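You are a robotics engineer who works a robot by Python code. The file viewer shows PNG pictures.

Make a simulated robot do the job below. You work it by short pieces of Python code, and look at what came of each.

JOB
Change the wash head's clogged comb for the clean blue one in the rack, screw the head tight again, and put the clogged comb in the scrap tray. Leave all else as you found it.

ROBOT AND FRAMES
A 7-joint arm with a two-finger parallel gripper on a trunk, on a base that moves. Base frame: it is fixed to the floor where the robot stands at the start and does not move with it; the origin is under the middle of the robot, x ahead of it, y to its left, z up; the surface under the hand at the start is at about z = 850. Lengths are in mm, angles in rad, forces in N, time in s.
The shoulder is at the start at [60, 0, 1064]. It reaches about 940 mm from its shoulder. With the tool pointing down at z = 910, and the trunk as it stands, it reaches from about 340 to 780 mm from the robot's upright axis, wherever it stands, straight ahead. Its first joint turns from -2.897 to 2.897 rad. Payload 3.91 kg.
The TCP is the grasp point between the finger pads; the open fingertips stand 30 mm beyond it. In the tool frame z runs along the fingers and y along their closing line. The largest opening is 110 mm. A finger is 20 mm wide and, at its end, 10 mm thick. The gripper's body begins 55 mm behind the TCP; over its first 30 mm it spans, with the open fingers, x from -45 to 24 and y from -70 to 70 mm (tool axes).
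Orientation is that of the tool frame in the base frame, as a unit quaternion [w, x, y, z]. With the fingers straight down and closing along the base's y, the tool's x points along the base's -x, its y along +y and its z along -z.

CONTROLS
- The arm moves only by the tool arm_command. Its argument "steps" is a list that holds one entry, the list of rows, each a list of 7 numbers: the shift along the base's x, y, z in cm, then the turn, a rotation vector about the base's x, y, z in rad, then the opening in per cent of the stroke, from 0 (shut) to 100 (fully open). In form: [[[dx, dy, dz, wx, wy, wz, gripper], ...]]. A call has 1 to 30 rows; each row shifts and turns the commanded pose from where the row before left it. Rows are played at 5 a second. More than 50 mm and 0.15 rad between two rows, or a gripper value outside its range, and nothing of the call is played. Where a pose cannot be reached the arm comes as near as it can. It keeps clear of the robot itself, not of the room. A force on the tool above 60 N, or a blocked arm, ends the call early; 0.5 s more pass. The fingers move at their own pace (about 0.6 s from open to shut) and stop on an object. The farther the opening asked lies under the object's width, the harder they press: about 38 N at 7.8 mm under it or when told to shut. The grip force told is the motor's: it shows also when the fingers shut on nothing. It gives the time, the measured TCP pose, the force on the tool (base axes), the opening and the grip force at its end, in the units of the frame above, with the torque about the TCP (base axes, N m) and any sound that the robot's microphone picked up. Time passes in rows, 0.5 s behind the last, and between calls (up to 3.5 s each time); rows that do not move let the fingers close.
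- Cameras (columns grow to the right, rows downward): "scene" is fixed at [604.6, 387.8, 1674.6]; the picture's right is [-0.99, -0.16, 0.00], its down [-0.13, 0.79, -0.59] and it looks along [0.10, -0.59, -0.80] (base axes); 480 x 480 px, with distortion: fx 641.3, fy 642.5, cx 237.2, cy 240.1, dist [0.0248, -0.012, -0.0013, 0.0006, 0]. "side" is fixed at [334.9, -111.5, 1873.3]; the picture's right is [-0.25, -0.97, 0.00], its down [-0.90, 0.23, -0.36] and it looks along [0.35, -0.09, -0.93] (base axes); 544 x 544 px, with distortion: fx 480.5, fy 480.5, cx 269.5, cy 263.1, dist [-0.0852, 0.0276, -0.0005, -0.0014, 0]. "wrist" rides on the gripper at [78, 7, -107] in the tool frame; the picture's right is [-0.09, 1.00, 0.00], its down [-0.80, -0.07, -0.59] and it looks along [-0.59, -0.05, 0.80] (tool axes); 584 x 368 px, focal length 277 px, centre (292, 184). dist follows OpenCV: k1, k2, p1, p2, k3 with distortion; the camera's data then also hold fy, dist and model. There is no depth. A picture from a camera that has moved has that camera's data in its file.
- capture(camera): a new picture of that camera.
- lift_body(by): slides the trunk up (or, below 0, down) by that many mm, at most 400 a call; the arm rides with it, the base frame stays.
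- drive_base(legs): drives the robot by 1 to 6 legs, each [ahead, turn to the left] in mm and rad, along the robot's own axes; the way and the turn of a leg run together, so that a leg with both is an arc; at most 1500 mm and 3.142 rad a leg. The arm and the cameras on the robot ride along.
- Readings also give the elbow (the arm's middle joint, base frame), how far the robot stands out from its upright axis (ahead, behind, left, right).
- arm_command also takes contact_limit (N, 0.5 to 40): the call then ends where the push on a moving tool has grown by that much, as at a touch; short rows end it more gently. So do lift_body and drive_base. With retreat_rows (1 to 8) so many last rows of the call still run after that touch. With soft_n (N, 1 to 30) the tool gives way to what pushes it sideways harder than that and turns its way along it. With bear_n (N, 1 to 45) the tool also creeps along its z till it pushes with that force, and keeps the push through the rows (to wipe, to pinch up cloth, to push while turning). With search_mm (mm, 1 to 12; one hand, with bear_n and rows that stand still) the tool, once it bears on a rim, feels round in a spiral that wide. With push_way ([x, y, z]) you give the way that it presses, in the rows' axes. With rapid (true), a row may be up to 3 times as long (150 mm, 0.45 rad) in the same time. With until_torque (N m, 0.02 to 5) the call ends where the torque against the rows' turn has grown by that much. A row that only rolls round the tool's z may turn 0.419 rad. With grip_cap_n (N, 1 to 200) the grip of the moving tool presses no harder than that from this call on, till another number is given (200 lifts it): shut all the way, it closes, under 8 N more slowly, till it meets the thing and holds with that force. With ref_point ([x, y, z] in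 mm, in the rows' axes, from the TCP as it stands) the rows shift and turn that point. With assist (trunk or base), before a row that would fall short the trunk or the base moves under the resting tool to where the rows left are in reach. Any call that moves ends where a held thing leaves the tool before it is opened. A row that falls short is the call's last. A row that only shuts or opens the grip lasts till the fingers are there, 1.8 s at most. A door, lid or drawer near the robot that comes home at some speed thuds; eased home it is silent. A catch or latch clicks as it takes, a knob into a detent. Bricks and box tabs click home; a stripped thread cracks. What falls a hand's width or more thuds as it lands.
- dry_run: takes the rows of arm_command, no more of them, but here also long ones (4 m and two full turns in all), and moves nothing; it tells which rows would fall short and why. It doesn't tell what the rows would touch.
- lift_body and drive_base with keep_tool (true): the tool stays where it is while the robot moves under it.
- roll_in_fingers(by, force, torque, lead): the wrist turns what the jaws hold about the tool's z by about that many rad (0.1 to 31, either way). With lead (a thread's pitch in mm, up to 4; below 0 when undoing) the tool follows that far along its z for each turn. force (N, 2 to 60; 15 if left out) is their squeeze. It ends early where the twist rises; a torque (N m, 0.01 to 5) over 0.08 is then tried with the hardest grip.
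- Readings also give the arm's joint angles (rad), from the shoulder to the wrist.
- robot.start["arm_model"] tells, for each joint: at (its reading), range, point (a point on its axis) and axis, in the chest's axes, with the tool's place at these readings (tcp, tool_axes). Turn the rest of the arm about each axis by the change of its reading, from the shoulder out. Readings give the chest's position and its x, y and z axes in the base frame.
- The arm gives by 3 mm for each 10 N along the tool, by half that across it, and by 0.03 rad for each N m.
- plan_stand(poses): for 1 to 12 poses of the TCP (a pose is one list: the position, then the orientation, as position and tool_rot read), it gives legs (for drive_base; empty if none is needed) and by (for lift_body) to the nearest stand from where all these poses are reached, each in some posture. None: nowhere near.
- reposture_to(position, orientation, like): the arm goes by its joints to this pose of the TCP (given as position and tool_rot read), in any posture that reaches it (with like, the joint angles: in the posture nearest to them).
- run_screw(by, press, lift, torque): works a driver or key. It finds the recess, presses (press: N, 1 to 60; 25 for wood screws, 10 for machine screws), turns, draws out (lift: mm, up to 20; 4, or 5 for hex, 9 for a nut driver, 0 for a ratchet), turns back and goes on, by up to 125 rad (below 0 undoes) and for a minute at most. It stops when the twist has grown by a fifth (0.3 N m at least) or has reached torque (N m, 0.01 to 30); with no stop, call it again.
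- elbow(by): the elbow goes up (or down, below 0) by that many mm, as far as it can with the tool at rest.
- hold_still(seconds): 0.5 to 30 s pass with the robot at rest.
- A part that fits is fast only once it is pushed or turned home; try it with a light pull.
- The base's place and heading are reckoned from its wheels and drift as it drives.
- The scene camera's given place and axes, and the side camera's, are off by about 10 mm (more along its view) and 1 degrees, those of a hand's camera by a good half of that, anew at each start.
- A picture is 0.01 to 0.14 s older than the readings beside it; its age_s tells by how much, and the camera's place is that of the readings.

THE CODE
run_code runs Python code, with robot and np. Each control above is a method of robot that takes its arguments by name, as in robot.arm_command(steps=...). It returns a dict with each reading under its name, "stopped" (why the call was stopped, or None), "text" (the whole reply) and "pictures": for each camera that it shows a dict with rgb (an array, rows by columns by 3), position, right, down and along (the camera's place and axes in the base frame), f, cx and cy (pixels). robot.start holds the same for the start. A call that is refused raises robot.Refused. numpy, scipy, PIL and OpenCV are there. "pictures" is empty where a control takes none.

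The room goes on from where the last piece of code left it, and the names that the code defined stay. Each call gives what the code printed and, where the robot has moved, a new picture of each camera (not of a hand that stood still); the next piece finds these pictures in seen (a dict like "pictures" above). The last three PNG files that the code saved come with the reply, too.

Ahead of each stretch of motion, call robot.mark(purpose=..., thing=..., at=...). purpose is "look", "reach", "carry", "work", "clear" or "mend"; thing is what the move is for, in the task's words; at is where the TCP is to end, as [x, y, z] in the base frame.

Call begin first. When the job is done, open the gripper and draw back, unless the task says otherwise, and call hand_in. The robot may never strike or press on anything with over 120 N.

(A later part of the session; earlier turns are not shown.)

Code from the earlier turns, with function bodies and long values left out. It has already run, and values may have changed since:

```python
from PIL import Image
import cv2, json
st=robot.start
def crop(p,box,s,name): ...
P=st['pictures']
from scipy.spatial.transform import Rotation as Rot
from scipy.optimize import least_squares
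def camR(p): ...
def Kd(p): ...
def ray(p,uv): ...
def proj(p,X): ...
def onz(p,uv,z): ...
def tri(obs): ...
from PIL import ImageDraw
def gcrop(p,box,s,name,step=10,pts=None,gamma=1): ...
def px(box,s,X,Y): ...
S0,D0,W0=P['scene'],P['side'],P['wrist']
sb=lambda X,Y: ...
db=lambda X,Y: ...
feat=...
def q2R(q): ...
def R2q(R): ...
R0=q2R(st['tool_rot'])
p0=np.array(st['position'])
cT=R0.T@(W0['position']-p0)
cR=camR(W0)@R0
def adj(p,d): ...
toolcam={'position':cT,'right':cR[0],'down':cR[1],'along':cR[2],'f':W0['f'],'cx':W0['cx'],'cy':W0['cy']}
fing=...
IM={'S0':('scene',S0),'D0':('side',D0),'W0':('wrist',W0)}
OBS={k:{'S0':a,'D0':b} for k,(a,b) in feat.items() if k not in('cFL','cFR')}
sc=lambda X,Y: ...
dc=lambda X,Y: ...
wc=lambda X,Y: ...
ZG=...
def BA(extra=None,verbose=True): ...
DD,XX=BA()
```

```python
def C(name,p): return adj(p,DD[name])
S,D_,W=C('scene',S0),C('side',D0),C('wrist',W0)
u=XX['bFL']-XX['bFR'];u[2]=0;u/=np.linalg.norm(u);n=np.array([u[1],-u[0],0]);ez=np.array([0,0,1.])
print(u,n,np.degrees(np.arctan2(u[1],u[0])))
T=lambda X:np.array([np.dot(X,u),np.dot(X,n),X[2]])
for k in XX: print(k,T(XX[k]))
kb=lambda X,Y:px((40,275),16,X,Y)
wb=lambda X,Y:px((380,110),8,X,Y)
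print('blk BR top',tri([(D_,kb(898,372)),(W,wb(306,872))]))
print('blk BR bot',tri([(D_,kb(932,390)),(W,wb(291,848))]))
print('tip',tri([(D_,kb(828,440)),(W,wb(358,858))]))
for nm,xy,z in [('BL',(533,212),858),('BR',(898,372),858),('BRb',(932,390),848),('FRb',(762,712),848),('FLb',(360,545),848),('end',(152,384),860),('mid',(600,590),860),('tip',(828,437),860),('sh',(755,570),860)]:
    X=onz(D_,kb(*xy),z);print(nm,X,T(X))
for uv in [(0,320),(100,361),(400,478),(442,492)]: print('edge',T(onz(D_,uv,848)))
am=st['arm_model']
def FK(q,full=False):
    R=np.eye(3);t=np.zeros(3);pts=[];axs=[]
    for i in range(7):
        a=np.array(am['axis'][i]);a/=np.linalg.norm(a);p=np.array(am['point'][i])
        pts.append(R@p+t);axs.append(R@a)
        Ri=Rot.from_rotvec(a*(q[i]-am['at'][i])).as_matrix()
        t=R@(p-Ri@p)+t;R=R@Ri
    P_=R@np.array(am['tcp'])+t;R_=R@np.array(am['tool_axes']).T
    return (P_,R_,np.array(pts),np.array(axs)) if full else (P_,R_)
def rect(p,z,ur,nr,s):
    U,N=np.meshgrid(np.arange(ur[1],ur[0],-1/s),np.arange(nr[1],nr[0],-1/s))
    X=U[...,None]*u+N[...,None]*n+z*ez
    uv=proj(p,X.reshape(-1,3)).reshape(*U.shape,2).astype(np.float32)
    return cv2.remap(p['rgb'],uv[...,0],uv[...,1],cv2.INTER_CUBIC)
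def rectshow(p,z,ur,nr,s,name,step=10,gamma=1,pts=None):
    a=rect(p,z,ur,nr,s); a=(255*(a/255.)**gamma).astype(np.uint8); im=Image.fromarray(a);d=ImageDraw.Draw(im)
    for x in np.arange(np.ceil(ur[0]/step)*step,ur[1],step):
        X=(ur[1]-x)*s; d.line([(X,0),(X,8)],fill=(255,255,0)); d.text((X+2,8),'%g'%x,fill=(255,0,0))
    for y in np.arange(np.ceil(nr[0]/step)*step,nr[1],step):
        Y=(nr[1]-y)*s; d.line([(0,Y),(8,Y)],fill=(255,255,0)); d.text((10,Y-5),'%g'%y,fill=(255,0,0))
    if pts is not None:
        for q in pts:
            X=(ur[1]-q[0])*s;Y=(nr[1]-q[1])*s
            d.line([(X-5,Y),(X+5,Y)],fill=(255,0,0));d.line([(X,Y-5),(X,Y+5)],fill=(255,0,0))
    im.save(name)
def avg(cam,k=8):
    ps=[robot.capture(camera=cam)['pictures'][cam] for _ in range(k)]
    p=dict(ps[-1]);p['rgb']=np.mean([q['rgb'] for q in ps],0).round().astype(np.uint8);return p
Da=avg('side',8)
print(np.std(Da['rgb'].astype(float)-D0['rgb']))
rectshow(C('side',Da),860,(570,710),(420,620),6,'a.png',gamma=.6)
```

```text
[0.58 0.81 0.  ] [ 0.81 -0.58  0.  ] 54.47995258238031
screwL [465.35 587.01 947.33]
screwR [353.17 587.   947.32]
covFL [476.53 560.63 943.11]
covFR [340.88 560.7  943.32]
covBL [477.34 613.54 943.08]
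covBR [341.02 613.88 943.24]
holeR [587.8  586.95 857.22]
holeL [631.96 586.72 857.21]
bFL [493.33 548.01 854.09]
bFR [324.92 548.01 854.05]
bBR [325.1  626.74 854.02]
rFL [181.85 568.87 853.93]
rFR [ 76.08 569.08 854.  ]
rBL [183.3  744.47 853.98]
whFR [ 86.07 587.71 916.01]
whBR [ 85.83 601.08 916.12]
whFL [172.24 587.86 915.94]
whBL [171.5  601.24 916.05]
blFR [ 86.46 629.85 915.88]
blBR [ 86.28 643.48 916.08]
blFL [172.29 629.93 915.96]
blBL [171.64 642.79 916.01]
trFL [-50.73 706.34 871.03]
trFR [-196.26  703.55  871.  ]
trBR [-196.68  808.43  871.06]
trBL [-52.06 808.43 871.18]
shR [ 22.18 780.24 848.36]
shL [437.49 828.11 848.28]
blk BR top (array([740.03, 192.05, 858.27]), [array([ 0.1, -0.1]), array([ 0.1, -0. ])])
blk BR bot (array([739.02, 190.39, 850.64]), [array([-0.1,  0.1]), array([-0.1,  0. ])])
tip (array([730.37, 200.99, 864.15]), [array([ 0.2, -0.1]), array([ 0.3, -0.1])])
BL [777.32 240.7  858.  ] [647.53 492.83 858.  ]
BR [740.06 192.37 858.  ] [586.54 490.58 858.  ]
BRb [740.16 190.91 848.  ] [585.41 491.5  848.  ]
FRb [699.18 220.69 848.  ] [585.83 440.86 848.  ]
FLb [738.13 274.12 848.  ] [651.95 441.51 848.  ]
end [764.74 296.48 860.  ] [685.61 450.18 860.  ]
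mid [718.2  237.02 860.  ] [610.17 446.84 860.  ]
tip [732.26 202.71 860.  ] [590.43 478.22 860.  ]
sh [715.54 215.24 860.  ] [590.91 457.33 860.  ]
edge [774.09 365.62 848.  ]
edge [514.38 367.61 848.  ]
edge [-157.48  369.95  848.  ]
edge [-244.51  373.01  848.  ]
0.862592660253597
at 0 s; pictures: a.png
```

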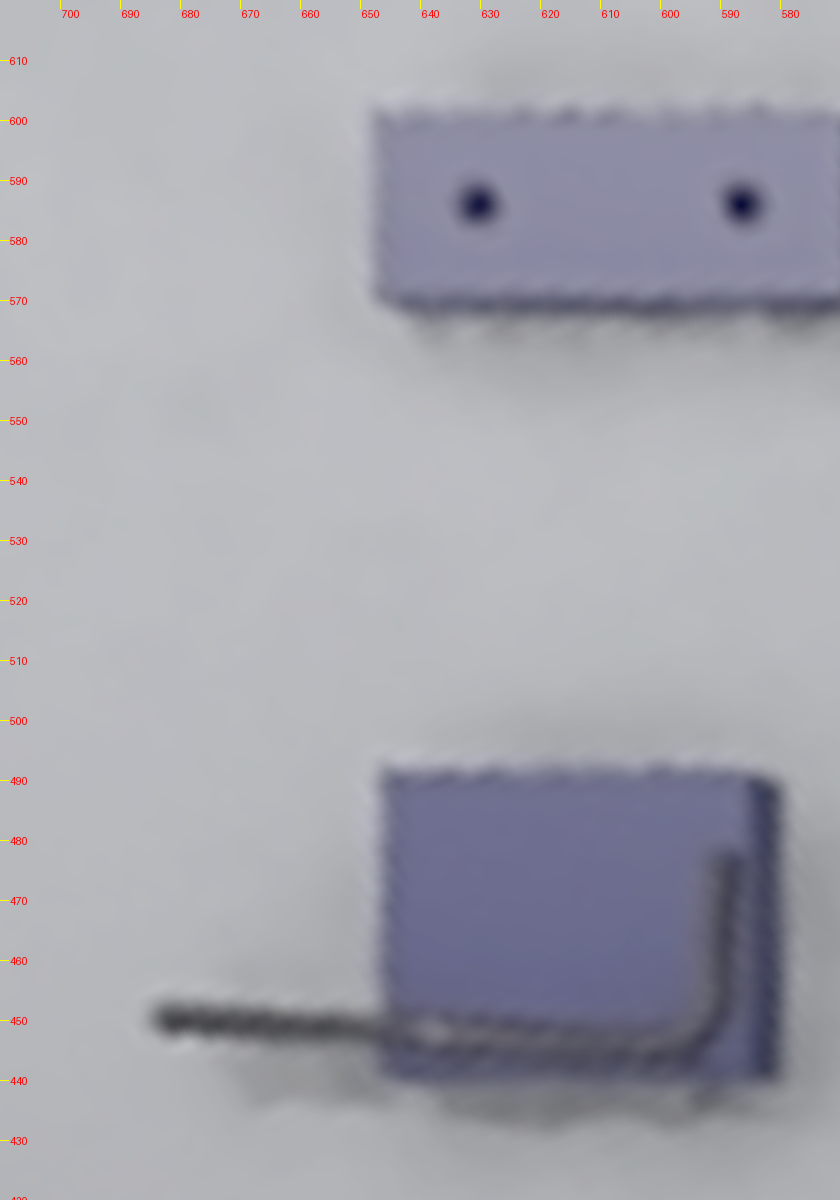

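```python
def Wp(U,N,z): return U*u+N*n+z*ez
def Rdown(xdir):
    x=np.array(xdir,float);x/=np.linalg.norm(x);z=-ez;return np.c_[x,np.cross(z,x),z]
poses=[list(Wp(632,587,885))+R2q(Rdown(-n)),list(Wp(632,587,1000))+R2q(Rdown(-n)),list(Wp(-124,756,920))+R2q(Rdown(u)),list(Wp(129,637,935))+R2q(Rdown(u)),list(Wp(353,587,975))+R2q(Rdown(-n))]
r=robot.plan_stand(poses=[[float(a) for a in p] for p in poses]);print(r['text'])
pts=proj(S,[[250,-258,0],[400,-258,0],[400,0,0],[250,-258,280],[400,-258,280]]);print(pts)
gcrop(S0,(300,280,480,480),5,'a.png',20,gamma=.5,pts=pts)
gcrop(D0,(300,344,544,544),4,'b.png',20,gamma=.5)
gcrop(W0,(180,0,584,260),2.5,'c.png',20,gamma=.5)
```

```text
legs: [[225.0, 0.0]]
by: 100.0
[[412.54 448.64]
 [354.34 438.98]
 [348.44 544.94]
 [440.06 405.93]
 [372.62 395.25]]
at 0 s; pictures: scene, wrist, side, a.png, b.png, c.png
```

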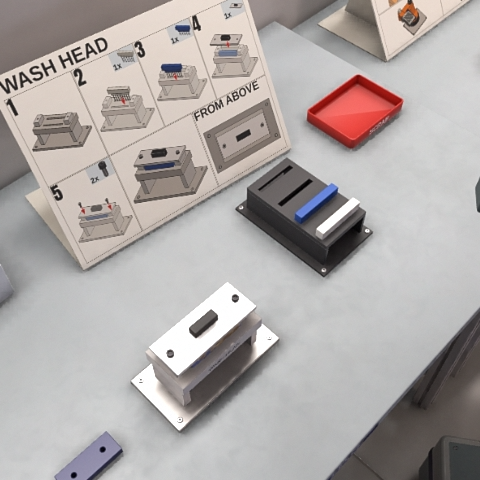

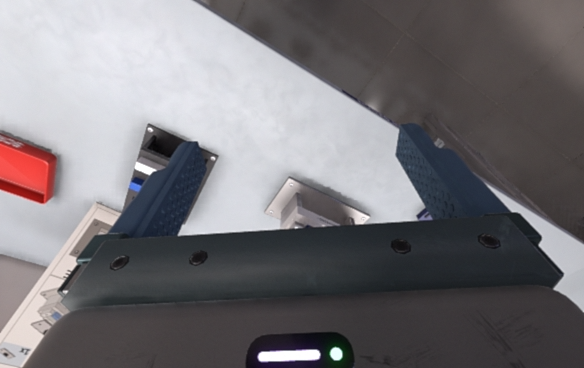

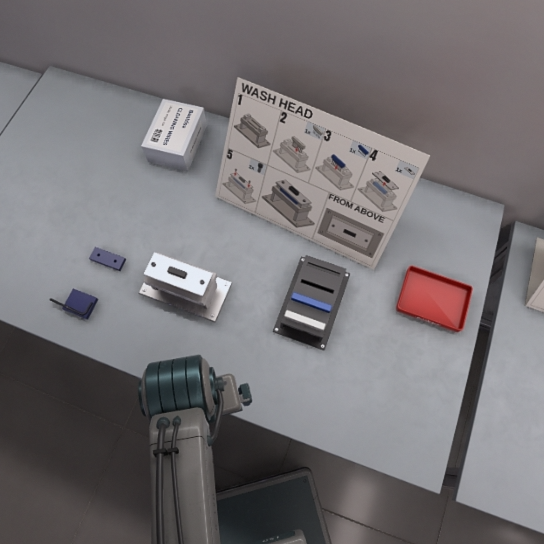

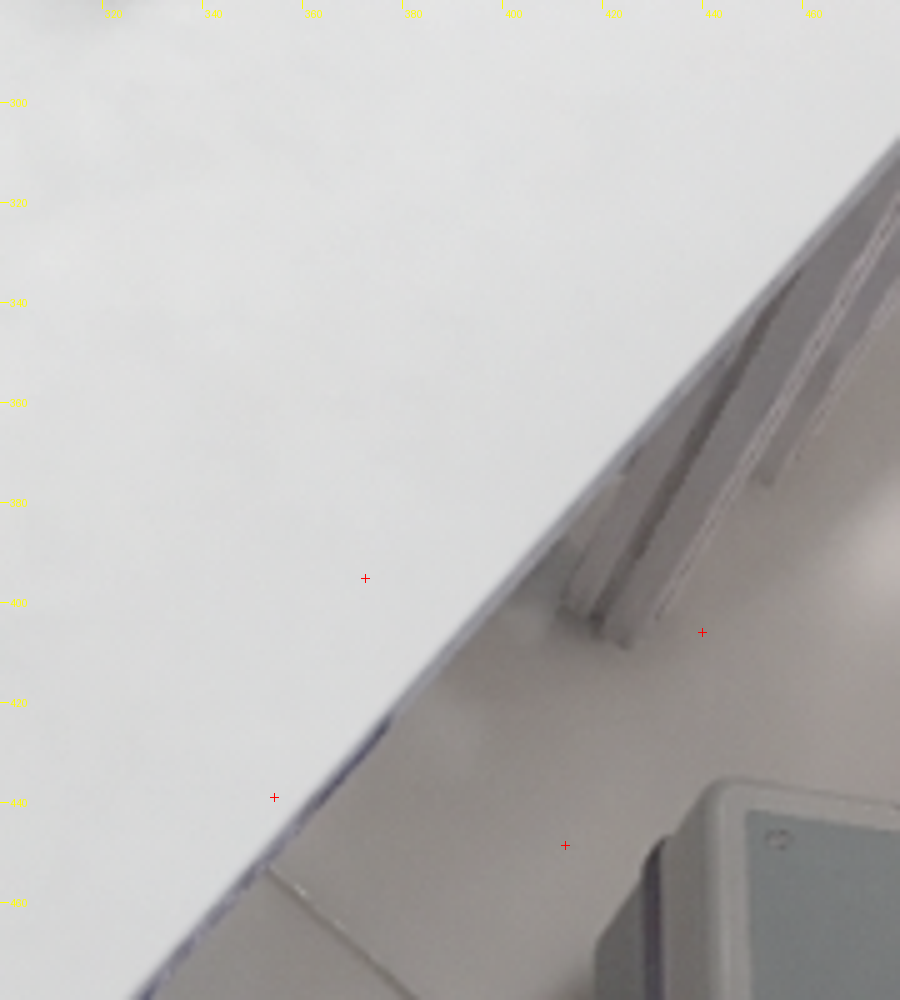

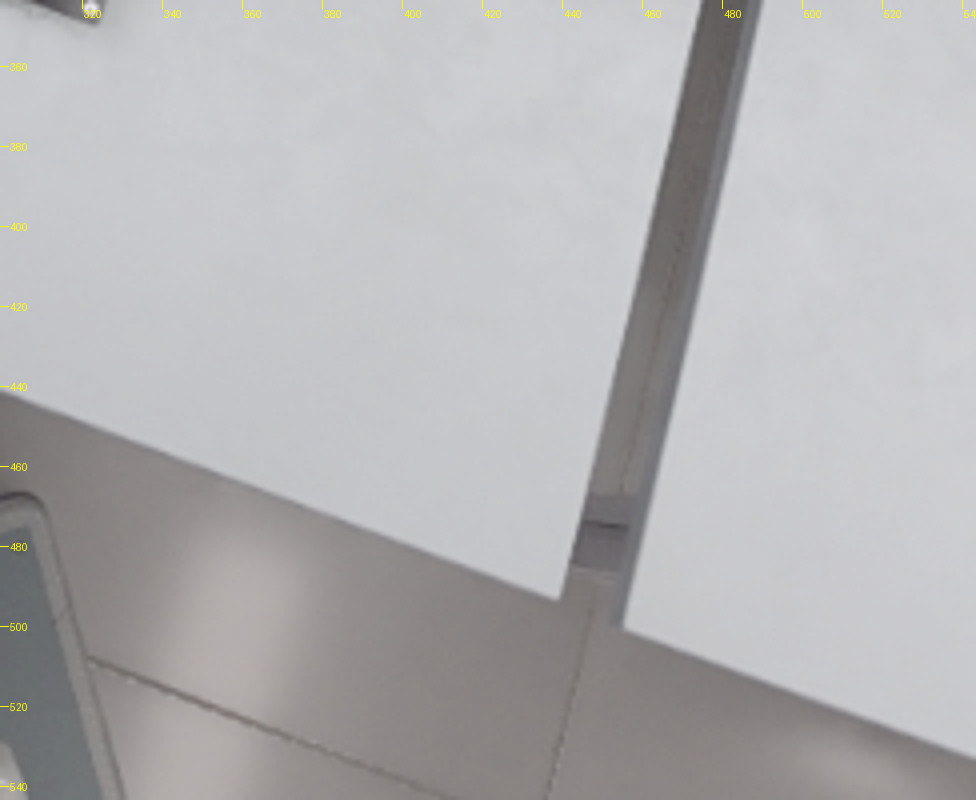

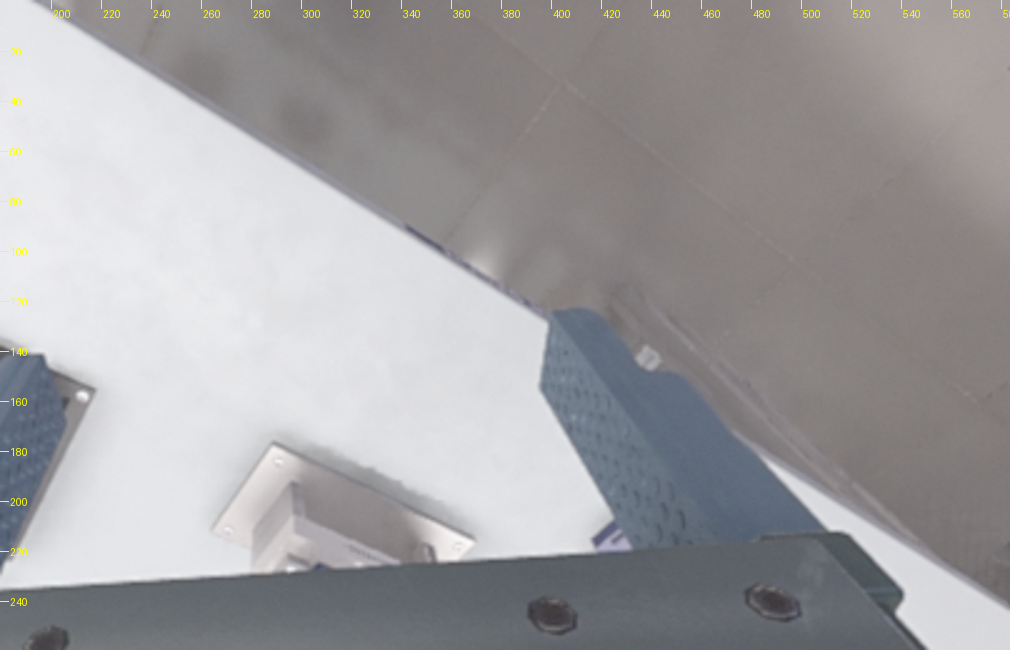

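```python
rng=np.array(am['range'])
def IK(Pt,Rt,q,chest):
    q=np.array(q,float)
    for it in range(100):
        P_,R_,pts,axs=FK(q,True)
        e=np.r_[(Pt-chest-P_)/300,Rot.from_matrix(Rt@R_.T).as_rotvec()]
        if np.linalg.norm(e)<1e-4:break
        J=np.r_[np.cross(axs,P_-pts).T/300,axs.T]
        dq=J.T@np.linalg.solve(J@J.T+1e-3*np.eye(6),e)
        q=np.clip(q+dq*min(1,.2/np.abs(dq).max()),rng[:,0],rng[:,1])
    return q,np.linalg.norm(e)
def simpath(way,q,chest,pr=True):
    P_,R_=FK(q);P_=P_+chest
    for Pt,Rt in way:
        rv=Rot.from_matrix(Rt@R_.T).as_rotvec();mx=0;m6=9
        for s in np.linspace(0,1,21)[1:]:
            q,e=IK(P_+(Pt-P_)*s,Rot.from_rotvec(rv*s).as_matrix()@R_,q,chest);mx=max(mx,e);m6=min(m6,abs(q[5]))
        P_,R_=Pt,Rt
        pts=FK(q,True)[2]+chest
        if pr:print(q,'err %.3f m6 %.2f'%(mx,m6),'elb',T(pts[3]).round(),'wr',T(pts[5]).round())
    return q
def Rz(a): return Rot.from_rotvec([0,0,a]).as_matrix()
th=np.radians(30)
def Rpick(a=np.radians(-3.5)):
    x=-u;z=np.sin(th)*n-np.cos(th)*ez;return Rz(a)@np.c_[x,np.cross(z,x),z]
def Ruse(hd):
    h=np.array([np.cos(hd),np.sin(hd),0]);z=np.cos(th)*h-np.sin(th)*ez;x=np.cross(ez,h);return np.c_[x,np.cross(z,x),z]
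tipT=np.array([70,-32*np.cos(th),24+32*np.sin(th)])
ch=np.array([160,0,1064.])
Rp=Rpick();Pg=Wp(659,448,862)-24*Rp[:,2]
way=[(Pg-60*Rp[:,2],Rp),(Pg,Rp),(Pg+120*ez,Rp)]
for sname in('screwL','screwR'):
    for hd in (20,50,80,110): R_=Ruse(np.radians(hd));way.append((XX[sname]-R_@tipT,R_))
simpath(way,st['joint angles'],ch)
for z in(300,500,700,850):print(onz(D_,(301,530),z))
print(tri([(S,px((0,0),4,1080,392)),(D_,px((200,60),5,920,868))]),tri([(S,px((0,0),4,20,400)),(D_,px((200,60),5,190,165))]))
```

```text
[-0.6   0.72  0.17  1.63 -0.84  0.91  0.41] err 0.000 m6 0.88 elb [ 391.  267. 1326.] wr [ 668.  304. 1112.]
[-0.58  0.81  0.13  1.61 -0.9   0.82  0.44] err 0.000 m6 0.82 elb [ 411.  284. 1298.] wr [ 666.  334. 1060.]
[-0.53  0.63  0.21  1.56 -0.78  1.    0.25] err 0.000 m6 0.82 elb [ 363.  276. 1349.] wr [ 666.  334. 1180.]
[ 1.19  0.83  1.17  2.26  0.05 -0.37  0.64] err 0.000 m6 0.03 elb [  -0.  442. 1310.] wr [ 262.  532. 1094.]
[ 1.2   1.14  1.29  1.92 -0.21  0.29  0.43] err 0.000 m6 0.01 elb [ -33.  491. 1214.] wr [ 262.  641. 1094.]
[ 0.99  1.33  1.37  1.49 -0.26  0.94  0.17] err 0.000 m6 0.32 elb [  29.  539. 1147.] wr [ 317.  736. 1094.]
[ 0.67  1.42  1.38  1.02 -0.3   1.55 -0.08] err 0.000 m6 0.97 elb [ 148.  557. 1114.] wr [ 411.  790. 1094.]
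[ 1.59  0.92  1.29  2.34 -0.08 -0.19  0.54] err 0.000 m6 0.03 elb [-106.  385. 1285.] wr [ 150.  532. 1094.]
[ 1.48  1.19  1.36  1.98 -0.25  0.46  0.33] err 0.000 m6 0.00 elb [-119.  439. 1197.] wr [ 150.  641. 1094.]
[ 1.23  1.34  1.4   1.6  -0.28  1.05  0.11] err 0.000 m6 0.49 elb [ -56.  504. 1145.] wr [ 204.  736. 1094.]
[ 0.94  1.4   1.41  1.26 -0.32  1.57 -0.11] err 0.000 m6 1.08 elb [  45.  548. 1121.] wr [ 299.  790. 1094.]
[  87.19 -133.7   300.  ]
[ 117.81 -130.86  500.  ]
[ 148.42 -128.02  700.  ]
[ 171.38 -125.89  850.  ]
(array([ 692.64, -456.55,  938.83]), [array([-0.3, -0.2]), array([-0. ,  0.3])]) (array([1020.08, -219.25, 1087.42]), [array([-0., -0.]), array([0., 0.])])
at 0 s; pictures: none, as the robot has not moved
```

```python
def show(r):
    print(r['text'] if isinstance(r,dict) else r)
robot.mark(purpose='reach',thing='hex key',at=[float(a) for a in Pg])
r=robot.drive_base(legs=[[150,0]]);show(r);last=r
print(r['pictures'].keys())
```

```text
time_s: 1.8
position: [557.4, -33.7, 1154.1]
tool_rot: [0.0, 0.005, 1.0, -0.001]
ft_force: [0.1, -0.6, 0.4]
wrist_torque: [0.0, -0.02, 0.0]
gripper_width: 110.0
grasp_force: 0.1
joint angles: [0.045, -0.072, -0.038, 1.998, -0.003, 1.215, -0.084]
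elbow: [220.2, -5.9, 1447.7]
trunk travel left (down, up): [-509.0, 101.0]
robot x, y, heading: [148.5, -1.0, -0.008]
stands out: [455.0, 250.0, 258.0, 258.0]
chest position: [148.5, 1.3, 1064.8]
chest axes: [[1.0, -0.0079, 0.0003], [0.0079, 1.0, -0.0001], [-0.0003, 0.0001, 1.0]]
dict_keys([])
at 2 s; pictures: scene, wrist, side
```

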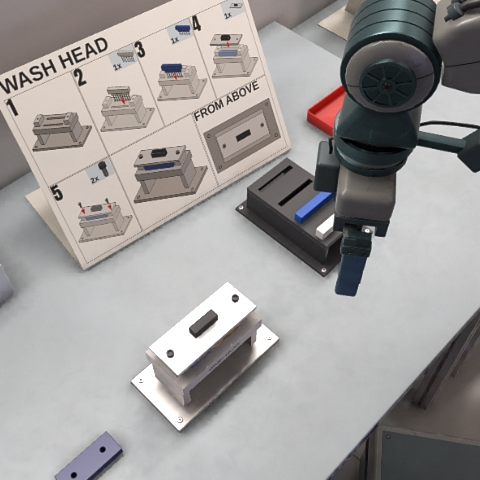

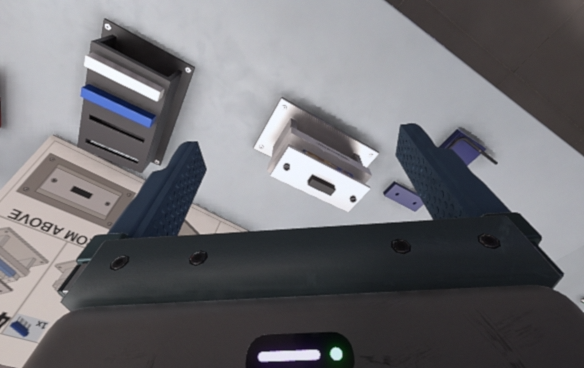

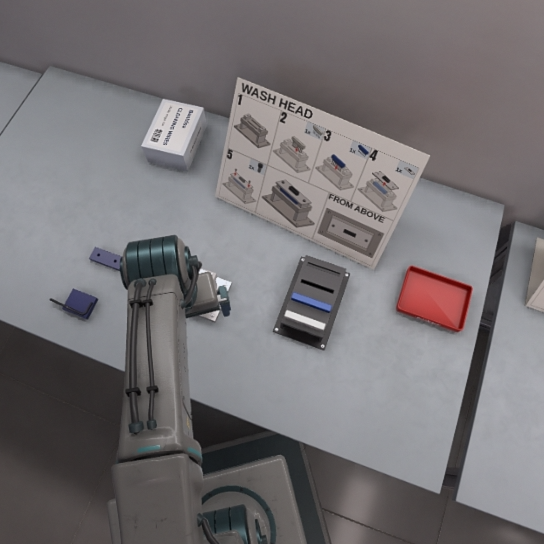

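```python
W1=seen['wrist'];S1=seen['scene'];D1=seen['side']
def toolpose(p):
    R=camR(p).T@cR; return p['position']-R@cT,R
print(toolpose(W1),last['position'])
for i in range(3):
    r=robot.capture(camera='wrist');print(r['text'],toolpose(r['pictures']['wrist'])[0])
pts=proj(C('wrist',W1),list(XX.values()))
gcrop(W1,(240,85,440,225),6,'a.png',10,pts=pts)
gcrop(W1,(40,5,220,185),6,'b.png',10,pts=pts,gamma=.7)
gcrop(W1,(420,110,520,190),10,'c.png',10,pts=pts,gamma=.7)
```

```text
(array([ 557.33,  -33.61, 1155.3 ]), array([[-1.  ,  0.01, -0.  ],
       [ 0.01,  1.  , -0.  ],
       [ 0.  , -0.  , -1.  ]])) [557.4, -33.7, 1154.1]
taken [ 557.33  -33.61 1155.3 ]
taken [ 557.33  -33.61 1155.3 ]
taken [ 557.33  -33.61 1155.3 ]
at 2 s; pictures: a.png, b.png, c.png
```

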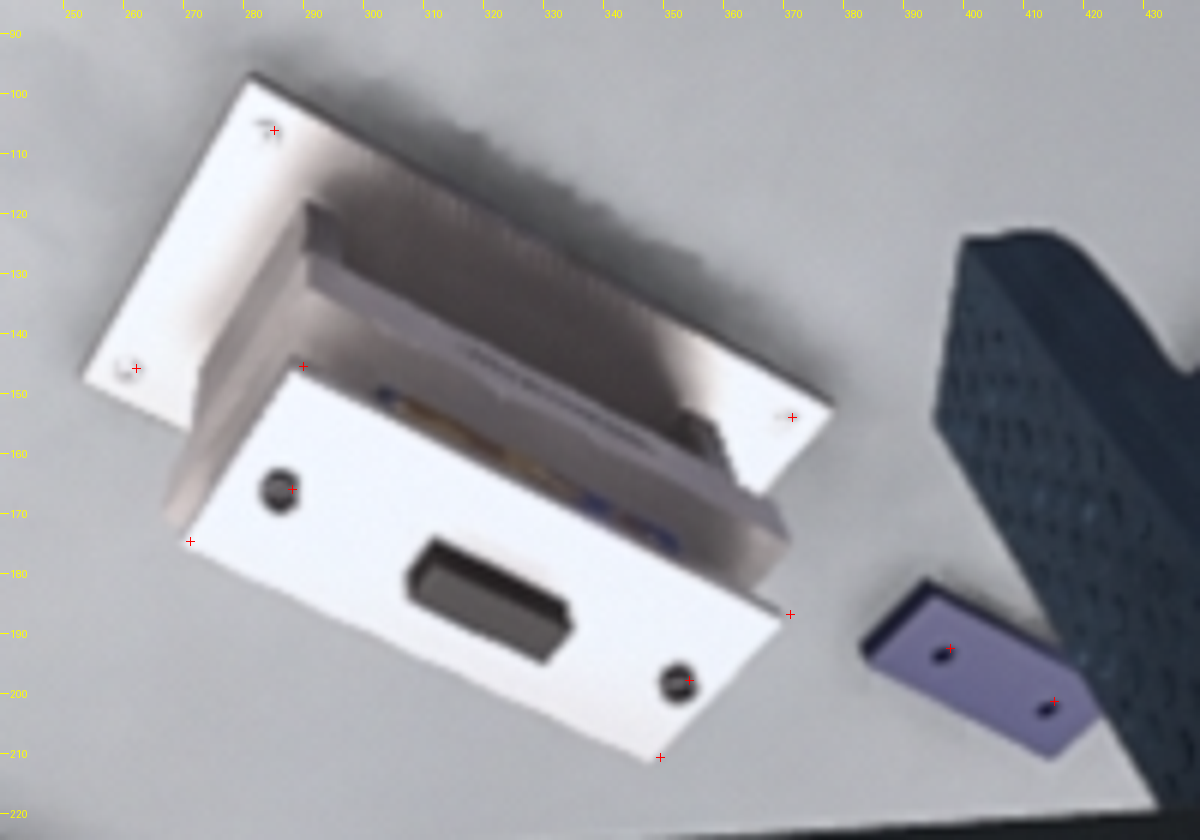

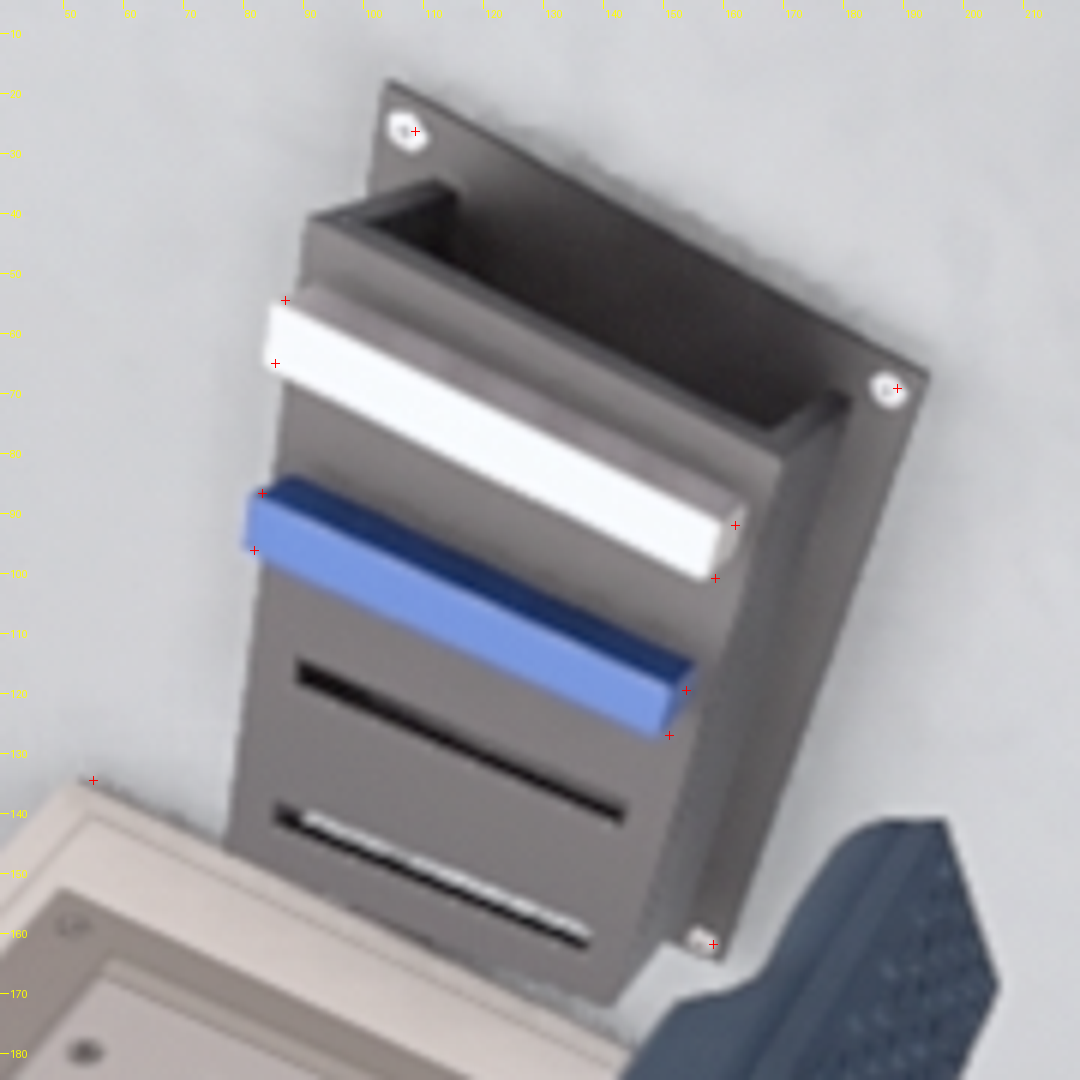

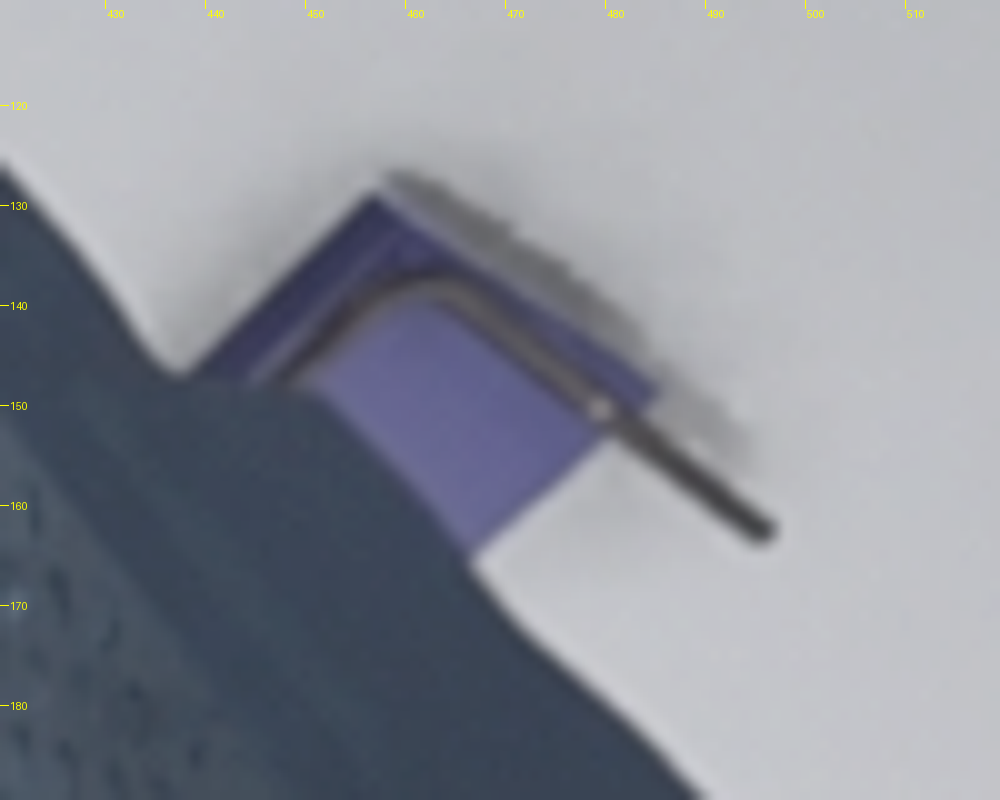

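```python
IM['W1']=('wrist',W1)
def add(img,box,s,d):
    for k,xy in d.items(): OBS.setdefault(k,{})[img]=px(box,s,*xy)
add('W1',(240,85),6,{'bFR':(266,130),'bBR':(128,370),'bFL':(785,418),'covFR':(290,369),'covBR':(181,543),'covFL':(783,619),'covBL':(651,765),'screwR':(280,493),'screwL':(679,685),'holeR':(943,655),'holeL':(1047,709)})
add('W1',(40,5),6,{'rFR':(405,131),'rFL':(887,390),'rBL':(703,942),'whFR':(272,300),'whBR':(263,364),'whFL':(724,525),'whBL':(706,580),'blFR':(250,493),'blBR':(242,550),'blFL':(675,690),'blBL':(657,737),'shR':(82,781)})
add('W1',(420,110),10,{'kEnd':(772,537),'kFRb':(373,190),'kFLb':(662,389),'kSpot':(600,408)})
add('D0',(40,275),16,{'kEnd':(152,384),'kFRb':(762,712),'kFLb':(358,542),'kSpot':(437,514),'kBRt':(898,372),'kBRb':(932,390),'kTip':(828,440)})
add('W0',(380,110),8,{'kBRt':(306,872),'kBRb':(291,848),'kTip':(358,858)})
ZG[-1]+=['kFRb','kFLb','kBRb'];ZG.append(['kEnd','kTip'])
def fproj(p,pos,R,X):
    Xc=(X-pos)@R.T;x=Xc[:,0]/Xc[:,2];y=Xc[:,1]/Xc[:,2]
    if 'dist' in p:
        k1,k2,p1,p2,k3=p['dist'];r2=x*x+y*y;g=1+k1*r2+k2*r2*r2
        x,y=x*g+2*p1*x*y+p2*(r2+2*x*x),y*g+p1*(r2+2*y*y)+2*p2*x*y
    return np.c_[p['f']*x+p['cx'],p.get('fy',p['f'])*y+p['cy']]
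def rod(v): return cv2.Rodrigues(np.array(v,float))[0]
def wcam(p,Pt,Rt,d):
    q=dict(p);q['position']=Pt+Rt@(cT+cR.T@d[:3]);R=rod(d[3:])@cR@Rt.T;q['right'],q['down'],q['along']=R;return q
def BA(extra=None,verbose=1):
    global DD,XX,PN
    names=[k for k in OBS if len(OBS[k])>1]
    X0=np.array([XX[k] if k in XX else tri([(C(*IM[i]),uv) for i,uv in OBS[k].items()])[0] for k in names])
    wi=[i for i in IM if IM[i][0]=='wrist'];tp={i:toolpose(IM[i][1]) for i in wi};Rs={i:camR(IM[i][1]) for i in IM}
    k0=19+6*len(wi)
    idx={i:[j for j,k in enumerate(names) if i in OBS[k]] for i in IM}
    uvs={i:np.array([OBS[names[j]][i] for j in idx[i]]) for i in IM}
    zg=[[names.index(k) for k in g if k in names] for g in ZG]
    def camof(i,x):
        t,p=IM[i]
        if t=='wrist':
            e=x[19+6*wi.index(i):][:6];d=x[12:18];Pt=tp[i][0]+e[:3];Rt=rod(e[3:])@tp[i][1]
            return Pt+Rt@(cT+cR.T@d[:3]),rod(d[3:])@cR@Rt.T
        d=x[0:6] if t=='scene' else x[6:12]
        return p['position']+Rs[i].T@d[:3],rod(d[3:])@Rs[i]
    def fres(x):
        F=np.array([f[0] for f in fing],float);F[:,0]*=1+x[18]/10
        return fproj(toolcam,cT+cR.T@x[12:15],rod(x[15:18])@cR,F)-np.array([f[1] for f in fing])
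    def res(x):
        X=x[k0:].reshape(-1,3);sg=np.array([8,8,14,.012,.012,.012])
        r=[x[:6]/sg,x[6:12]/sg,x[12:18]/(sg*.55),x[18:19]]
        for j,i in enumerate(wi): r.append(x[19+6*j:25+6*j]/(np.array([3,3,.6,.002,.002,.006]) if i=='W0' else np.array([.5,.5,.5,.002,.002,.002])))
        for i in IM:
            if idx[i]: r.append(((fproj(IM[i][1],*camof(i,x),X[idx[i]])-uvs[i])/.35).ravel())
        r.append(fres(x).ravel()/.7)
        for g in zg:
            if g: r.append((X[g,2]-X[g,2].mean())/.3)
        if extra: r.append(np.array(extra(dict(zip(names,X)))))
        return np.concatenate(r)
    x0=np.r_[DD['scene'],DD['side'],DD['wrist'],np.zeros(k0-18),X0.ravel()]
    s=least_squares(res,x0,x_scale='jac',loss='soft_l1',f_scale=2);x=s.x
    DD={'scene':x[0:6],'side':x[6:12],'wrist':x[12:18]};X=x[k0:].reshape(-1,3);XX=dict(zip(names,X));PN={i:x[19+6*j:25+6*j] for j,i in enumerate(wi)}
    print('cost',s.cost,'fw',x[18],fres(x).ravel())
    for k in DD: print(k,DD[k][:3],np.degrees(DD[k][3:]))
    for i in wi: print(i,PN[i][:3],PN[i][3:]*1000)
    for i in IM:
        if idx[i]:
            e=fproj(IM[i][1],*camof(i,x),X[idx[i]])-uvs[i]
            bad=[(names[j],ee.round(1)) for j,ee in zip(idx[i],e) if np.abs(ee).max()>.8]
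            if bad:print(i,'rms',e.std().round(2),bad)
    if verbose:
        for k in names: print(k,T(XX[k]),end='; ')
BA()
```

```text
cost 35.93292252265509 fw -0.8345398750453331 [ 0.1  -0.46 -0.11  0.23 -0.08  0.26  0.04 -0.04]
scene [-3.65  3.06 20.36] [-0.64 -0.05  0.06]
side [ 3.01  3.88 -9.12] [-0.53  0.07 -0.88]
wrist [-2.89  1.42  0.99] [ 0.2   0.08 -0.04]
W0 [-0.29 -1.82  0.28] [ 0.45 -0.9  -0.9 ]
W1 [ 0.01  0.06 -0.17] [-0.6   0.66  0.4 ]
D0 rms 0.25 [('kFLb', array([-1. , -0.3]))]
screwL [462.43 589.49 948.51]; screwR [350.41 589.18 948.52]; covFL [473.86 562.9  944.63]; covFR [338.11 562.71 944.7 ]; covBL [474.47 616.07 944.67]; covBR [338.32 615.57 944.69]; holeR [584.65 590.07 859.14]; holeL [628.68 590.03 859.13]; bFL [490.42 550.61 855.36]; bFR [322.34 550.03 855.38]; bBR [322.34 628.8  855.36]; rFL [179.46 570.66 855.31]; rFR [ 73.8  570.48 855.37]; rBL [179.76 745.98 855.33]; whFR [ 83.88 588.73 917.68]; whBR [ 83.64 602.16 917.76]; whFL [169.92 589.09 917.61]; whBL [169.39 602.54 917.72]; blFR [ 84.06 630.85 917.6 ]; blBR [ 83.86 644.49 917.75]; blFL [169.75 631.12 917.64]; blBL [168.98 644.18 917.7 ]; trFL [-52.9  706.47 873.68]; trFR [-198.04  703.11  873.67]; trBR [-199.05  807.85  873.73]; trBL [-54.76 808.43 873.8 ]; shR [ 19.71 780.48 851.7 ]; shL [433.77 829.64 851.63]; kEnd [681.72 453.59 863.95]; kFRb [581.83 444.35 851.66]; kFLb [651.33 444.95 851.76]; kSpot [631.56 451.08 867.88]; kBRt [584.58 494.25 857.95]; kBRb [581.76 493.95 851.66]; kTip [586.15 481.16 863.94];
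at 2 s; pictures: none, as the robot has not moved
```

```python
def tcam(): return adj(toolcam,DD['wrist'])
for t in ([70,-28,40],[66,-28,40],[62,-28,40],[70,-32,24],[70,-22,47]): print(t,proj(tcam(),t))
cmd={'P':np.array([557.4,-33.7,1154.6]),'R':q2R([0,0.004,1,0]),'g':100.}
def rows_for(way,vmax=45,wmax=.14,start=None,ease=True):
    # way: list of (P,R,g); a smooth path with rounded corners
    s0=start or cmd;Ps=[s0['P']]+[np.array(w[0],float) for w in way];Rs=[s0['R']]+[w[1] for w in way];gs=[s0['g']]+[w[2] for w in way]
    rv=[Rot.from_matrix(Rs[i+1]@Rs[i].T).as_rotvec() for i in range(len(way))]
    L=np.array([max(np.linalg.norm(Ps[i+1]-Ps[i])/(way[i][3] if len(way[i])>3 else vmax),np.linalg.norm(rv[i])/wmax,1e-3) for i in range(len(way))]);cs=np.r_[0,np.cumsum(L)]
    N=int(np.ceil(cs[-1]-1e-6))
    w=np.r_[.5,np.ones(max(N-1,0)),.5] if (ease and N>=3) else np.ones(N)
    ss=np.cumsum(w)/w.sum()*cs[-1];rows=[];Pp,Rp_=Ps[0],Rs[0]
    for s in ss:
        i=min(np.searchsorted(cs,s-1e-9)-1,len(way)-1);f=(s-cs[i])/L[i]
        Pn=Ps[i]+f*(Ps[i+1]-Ps[i]);Rn=rod(rv[i]*f)@Rs[i]
        rows.append([float(a) for a in np.r_[(Pn-Pp)/10,Rot.from_matrix(Rn@Rp_.T).as_rotvec(),np.clip(gs[i]+f*(gs[i+1]-gs[i]),0,100)]]);Pp,Rp_=Pn,Rn
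    return rows
def brief(r):
    Pm=np.array(r['position']);Rm=q2R(r['tool_rot'])
    print('t',r['time_s'],'stop',r['stopped'],'T',T(Pm),'dev',T(Pm-cmd['P']),(Rot.from_matrix(Rm@cmd['R'].T).as_rotvec()*1000).round(),'F',r['ft_force'],'M',r['wrist_torque'],'w',r['gripper_width'],r['grasp_force'],'q',r['joint angles'])
    known=('stopped','text','time_s','position','tool_rot','ft_force','wrist_torque','gripper_width','grasp_force','joint angles','elbow','trunk travel left (down, up)','robot x, y, heading','stands out','chest position','chest axes','pictures')
    ex={k:v for k,v in r.items() if k not in known}
    if ex:print('   ',ex)
LOG=[]
def go(way,vmax=45,wmax=.14,dry=False,still=0,**kw):
    global last
    rows=rows_for(way,vmax,wmax);rows+=[[0,0,0,0,0,0,rows[-1][6]]]*still
    if dry: print(len(rows),robot.dry_run(steps=[rows])['text']);return
    r=robot.arm_command(steps=[rows],**kw);last=r
    if r['stopped']: cmd.update(P=np.array(r['position']),R=q2R(r['tool_rot']))
    else: cmd.update(P=np.array(way[-1][0],float),R=way[-1][1],g=way[-1][2])
    LOG.append((dict(cmd),r));brief(r);return r
def mark(p,t,at): robot.mark(purpose=p,thing=t,at=[float(a) for a in at])
G=lambda mm:mm/1.1
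Rp=Rpick();Pg=Wp(657,452,863.5)-24*Rp[:,2]
go([(Pg-35*Rp[:,2],Rp,G(16))],dry=True)
```

```text
[70, -28, 40] [222.77   3.1 ]
[66, -28, 40] [224.86  13.58]
[62, -28, 40] [226.87  23.67]
[70, -32, 24] [204.87   7.03]
[70, -22, 47] [238.52   0.66]
11 every row is in reach
at 2 s; pictures: scene, wrist, side
```

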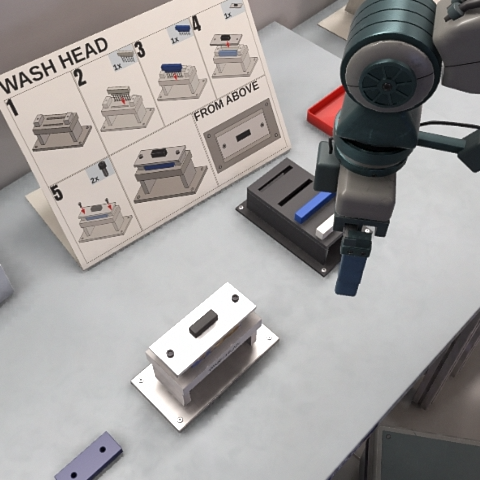

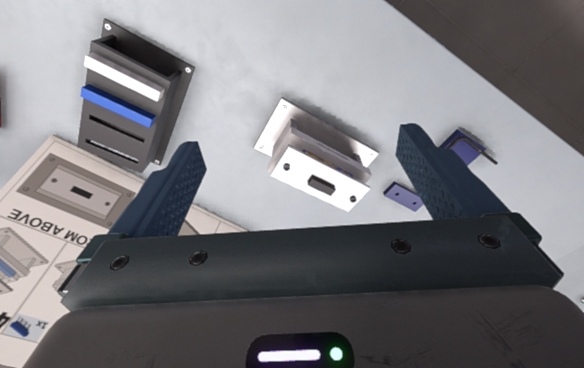

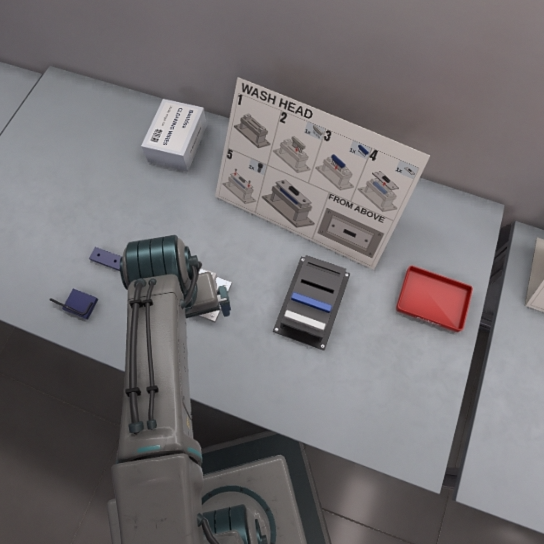

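```python
mark('reach','hex key',Pg)
go([(Pg-35*Rp[:,2],Rp,G(16))])
W2=robot.capture(camera='wrist')['pictures']['wrist'];print(T(toolpose(W2)[0]),last['elbow'],last['chest position'])
pts=proj(C('wrist',W2),list(XX.values()))
gcrop(W2,(180,0,380,200),6,'a.png',10,pts=pts,gamma=.7)
gcrop(W2,(0,0,200,200),5,'b.png',10,pts=pts,gamma=.7)
```

```text
t 4.9 stop None T [655.03 425.89 914.8 ] dev [-3.77  3.33  0.2 ] [-1.  5. -1.] F [0.5, -0.3, 0.3] M [-0.01, 0.0, -0.01] w 16.1 0.1 q [-0.599, 0.764, 0.122, 1.595, -0.831, 0.86, 0.37]
    {"joints allow a turn about the tool's z of": [4.014, -3.491]}
[656.45 422.46 914.98] [448.7, 169.6, 1309.6] [148.9, 1.4, 1064.8]
at 5 s; pictures: scene, wrist, side, a.png, b.png
```

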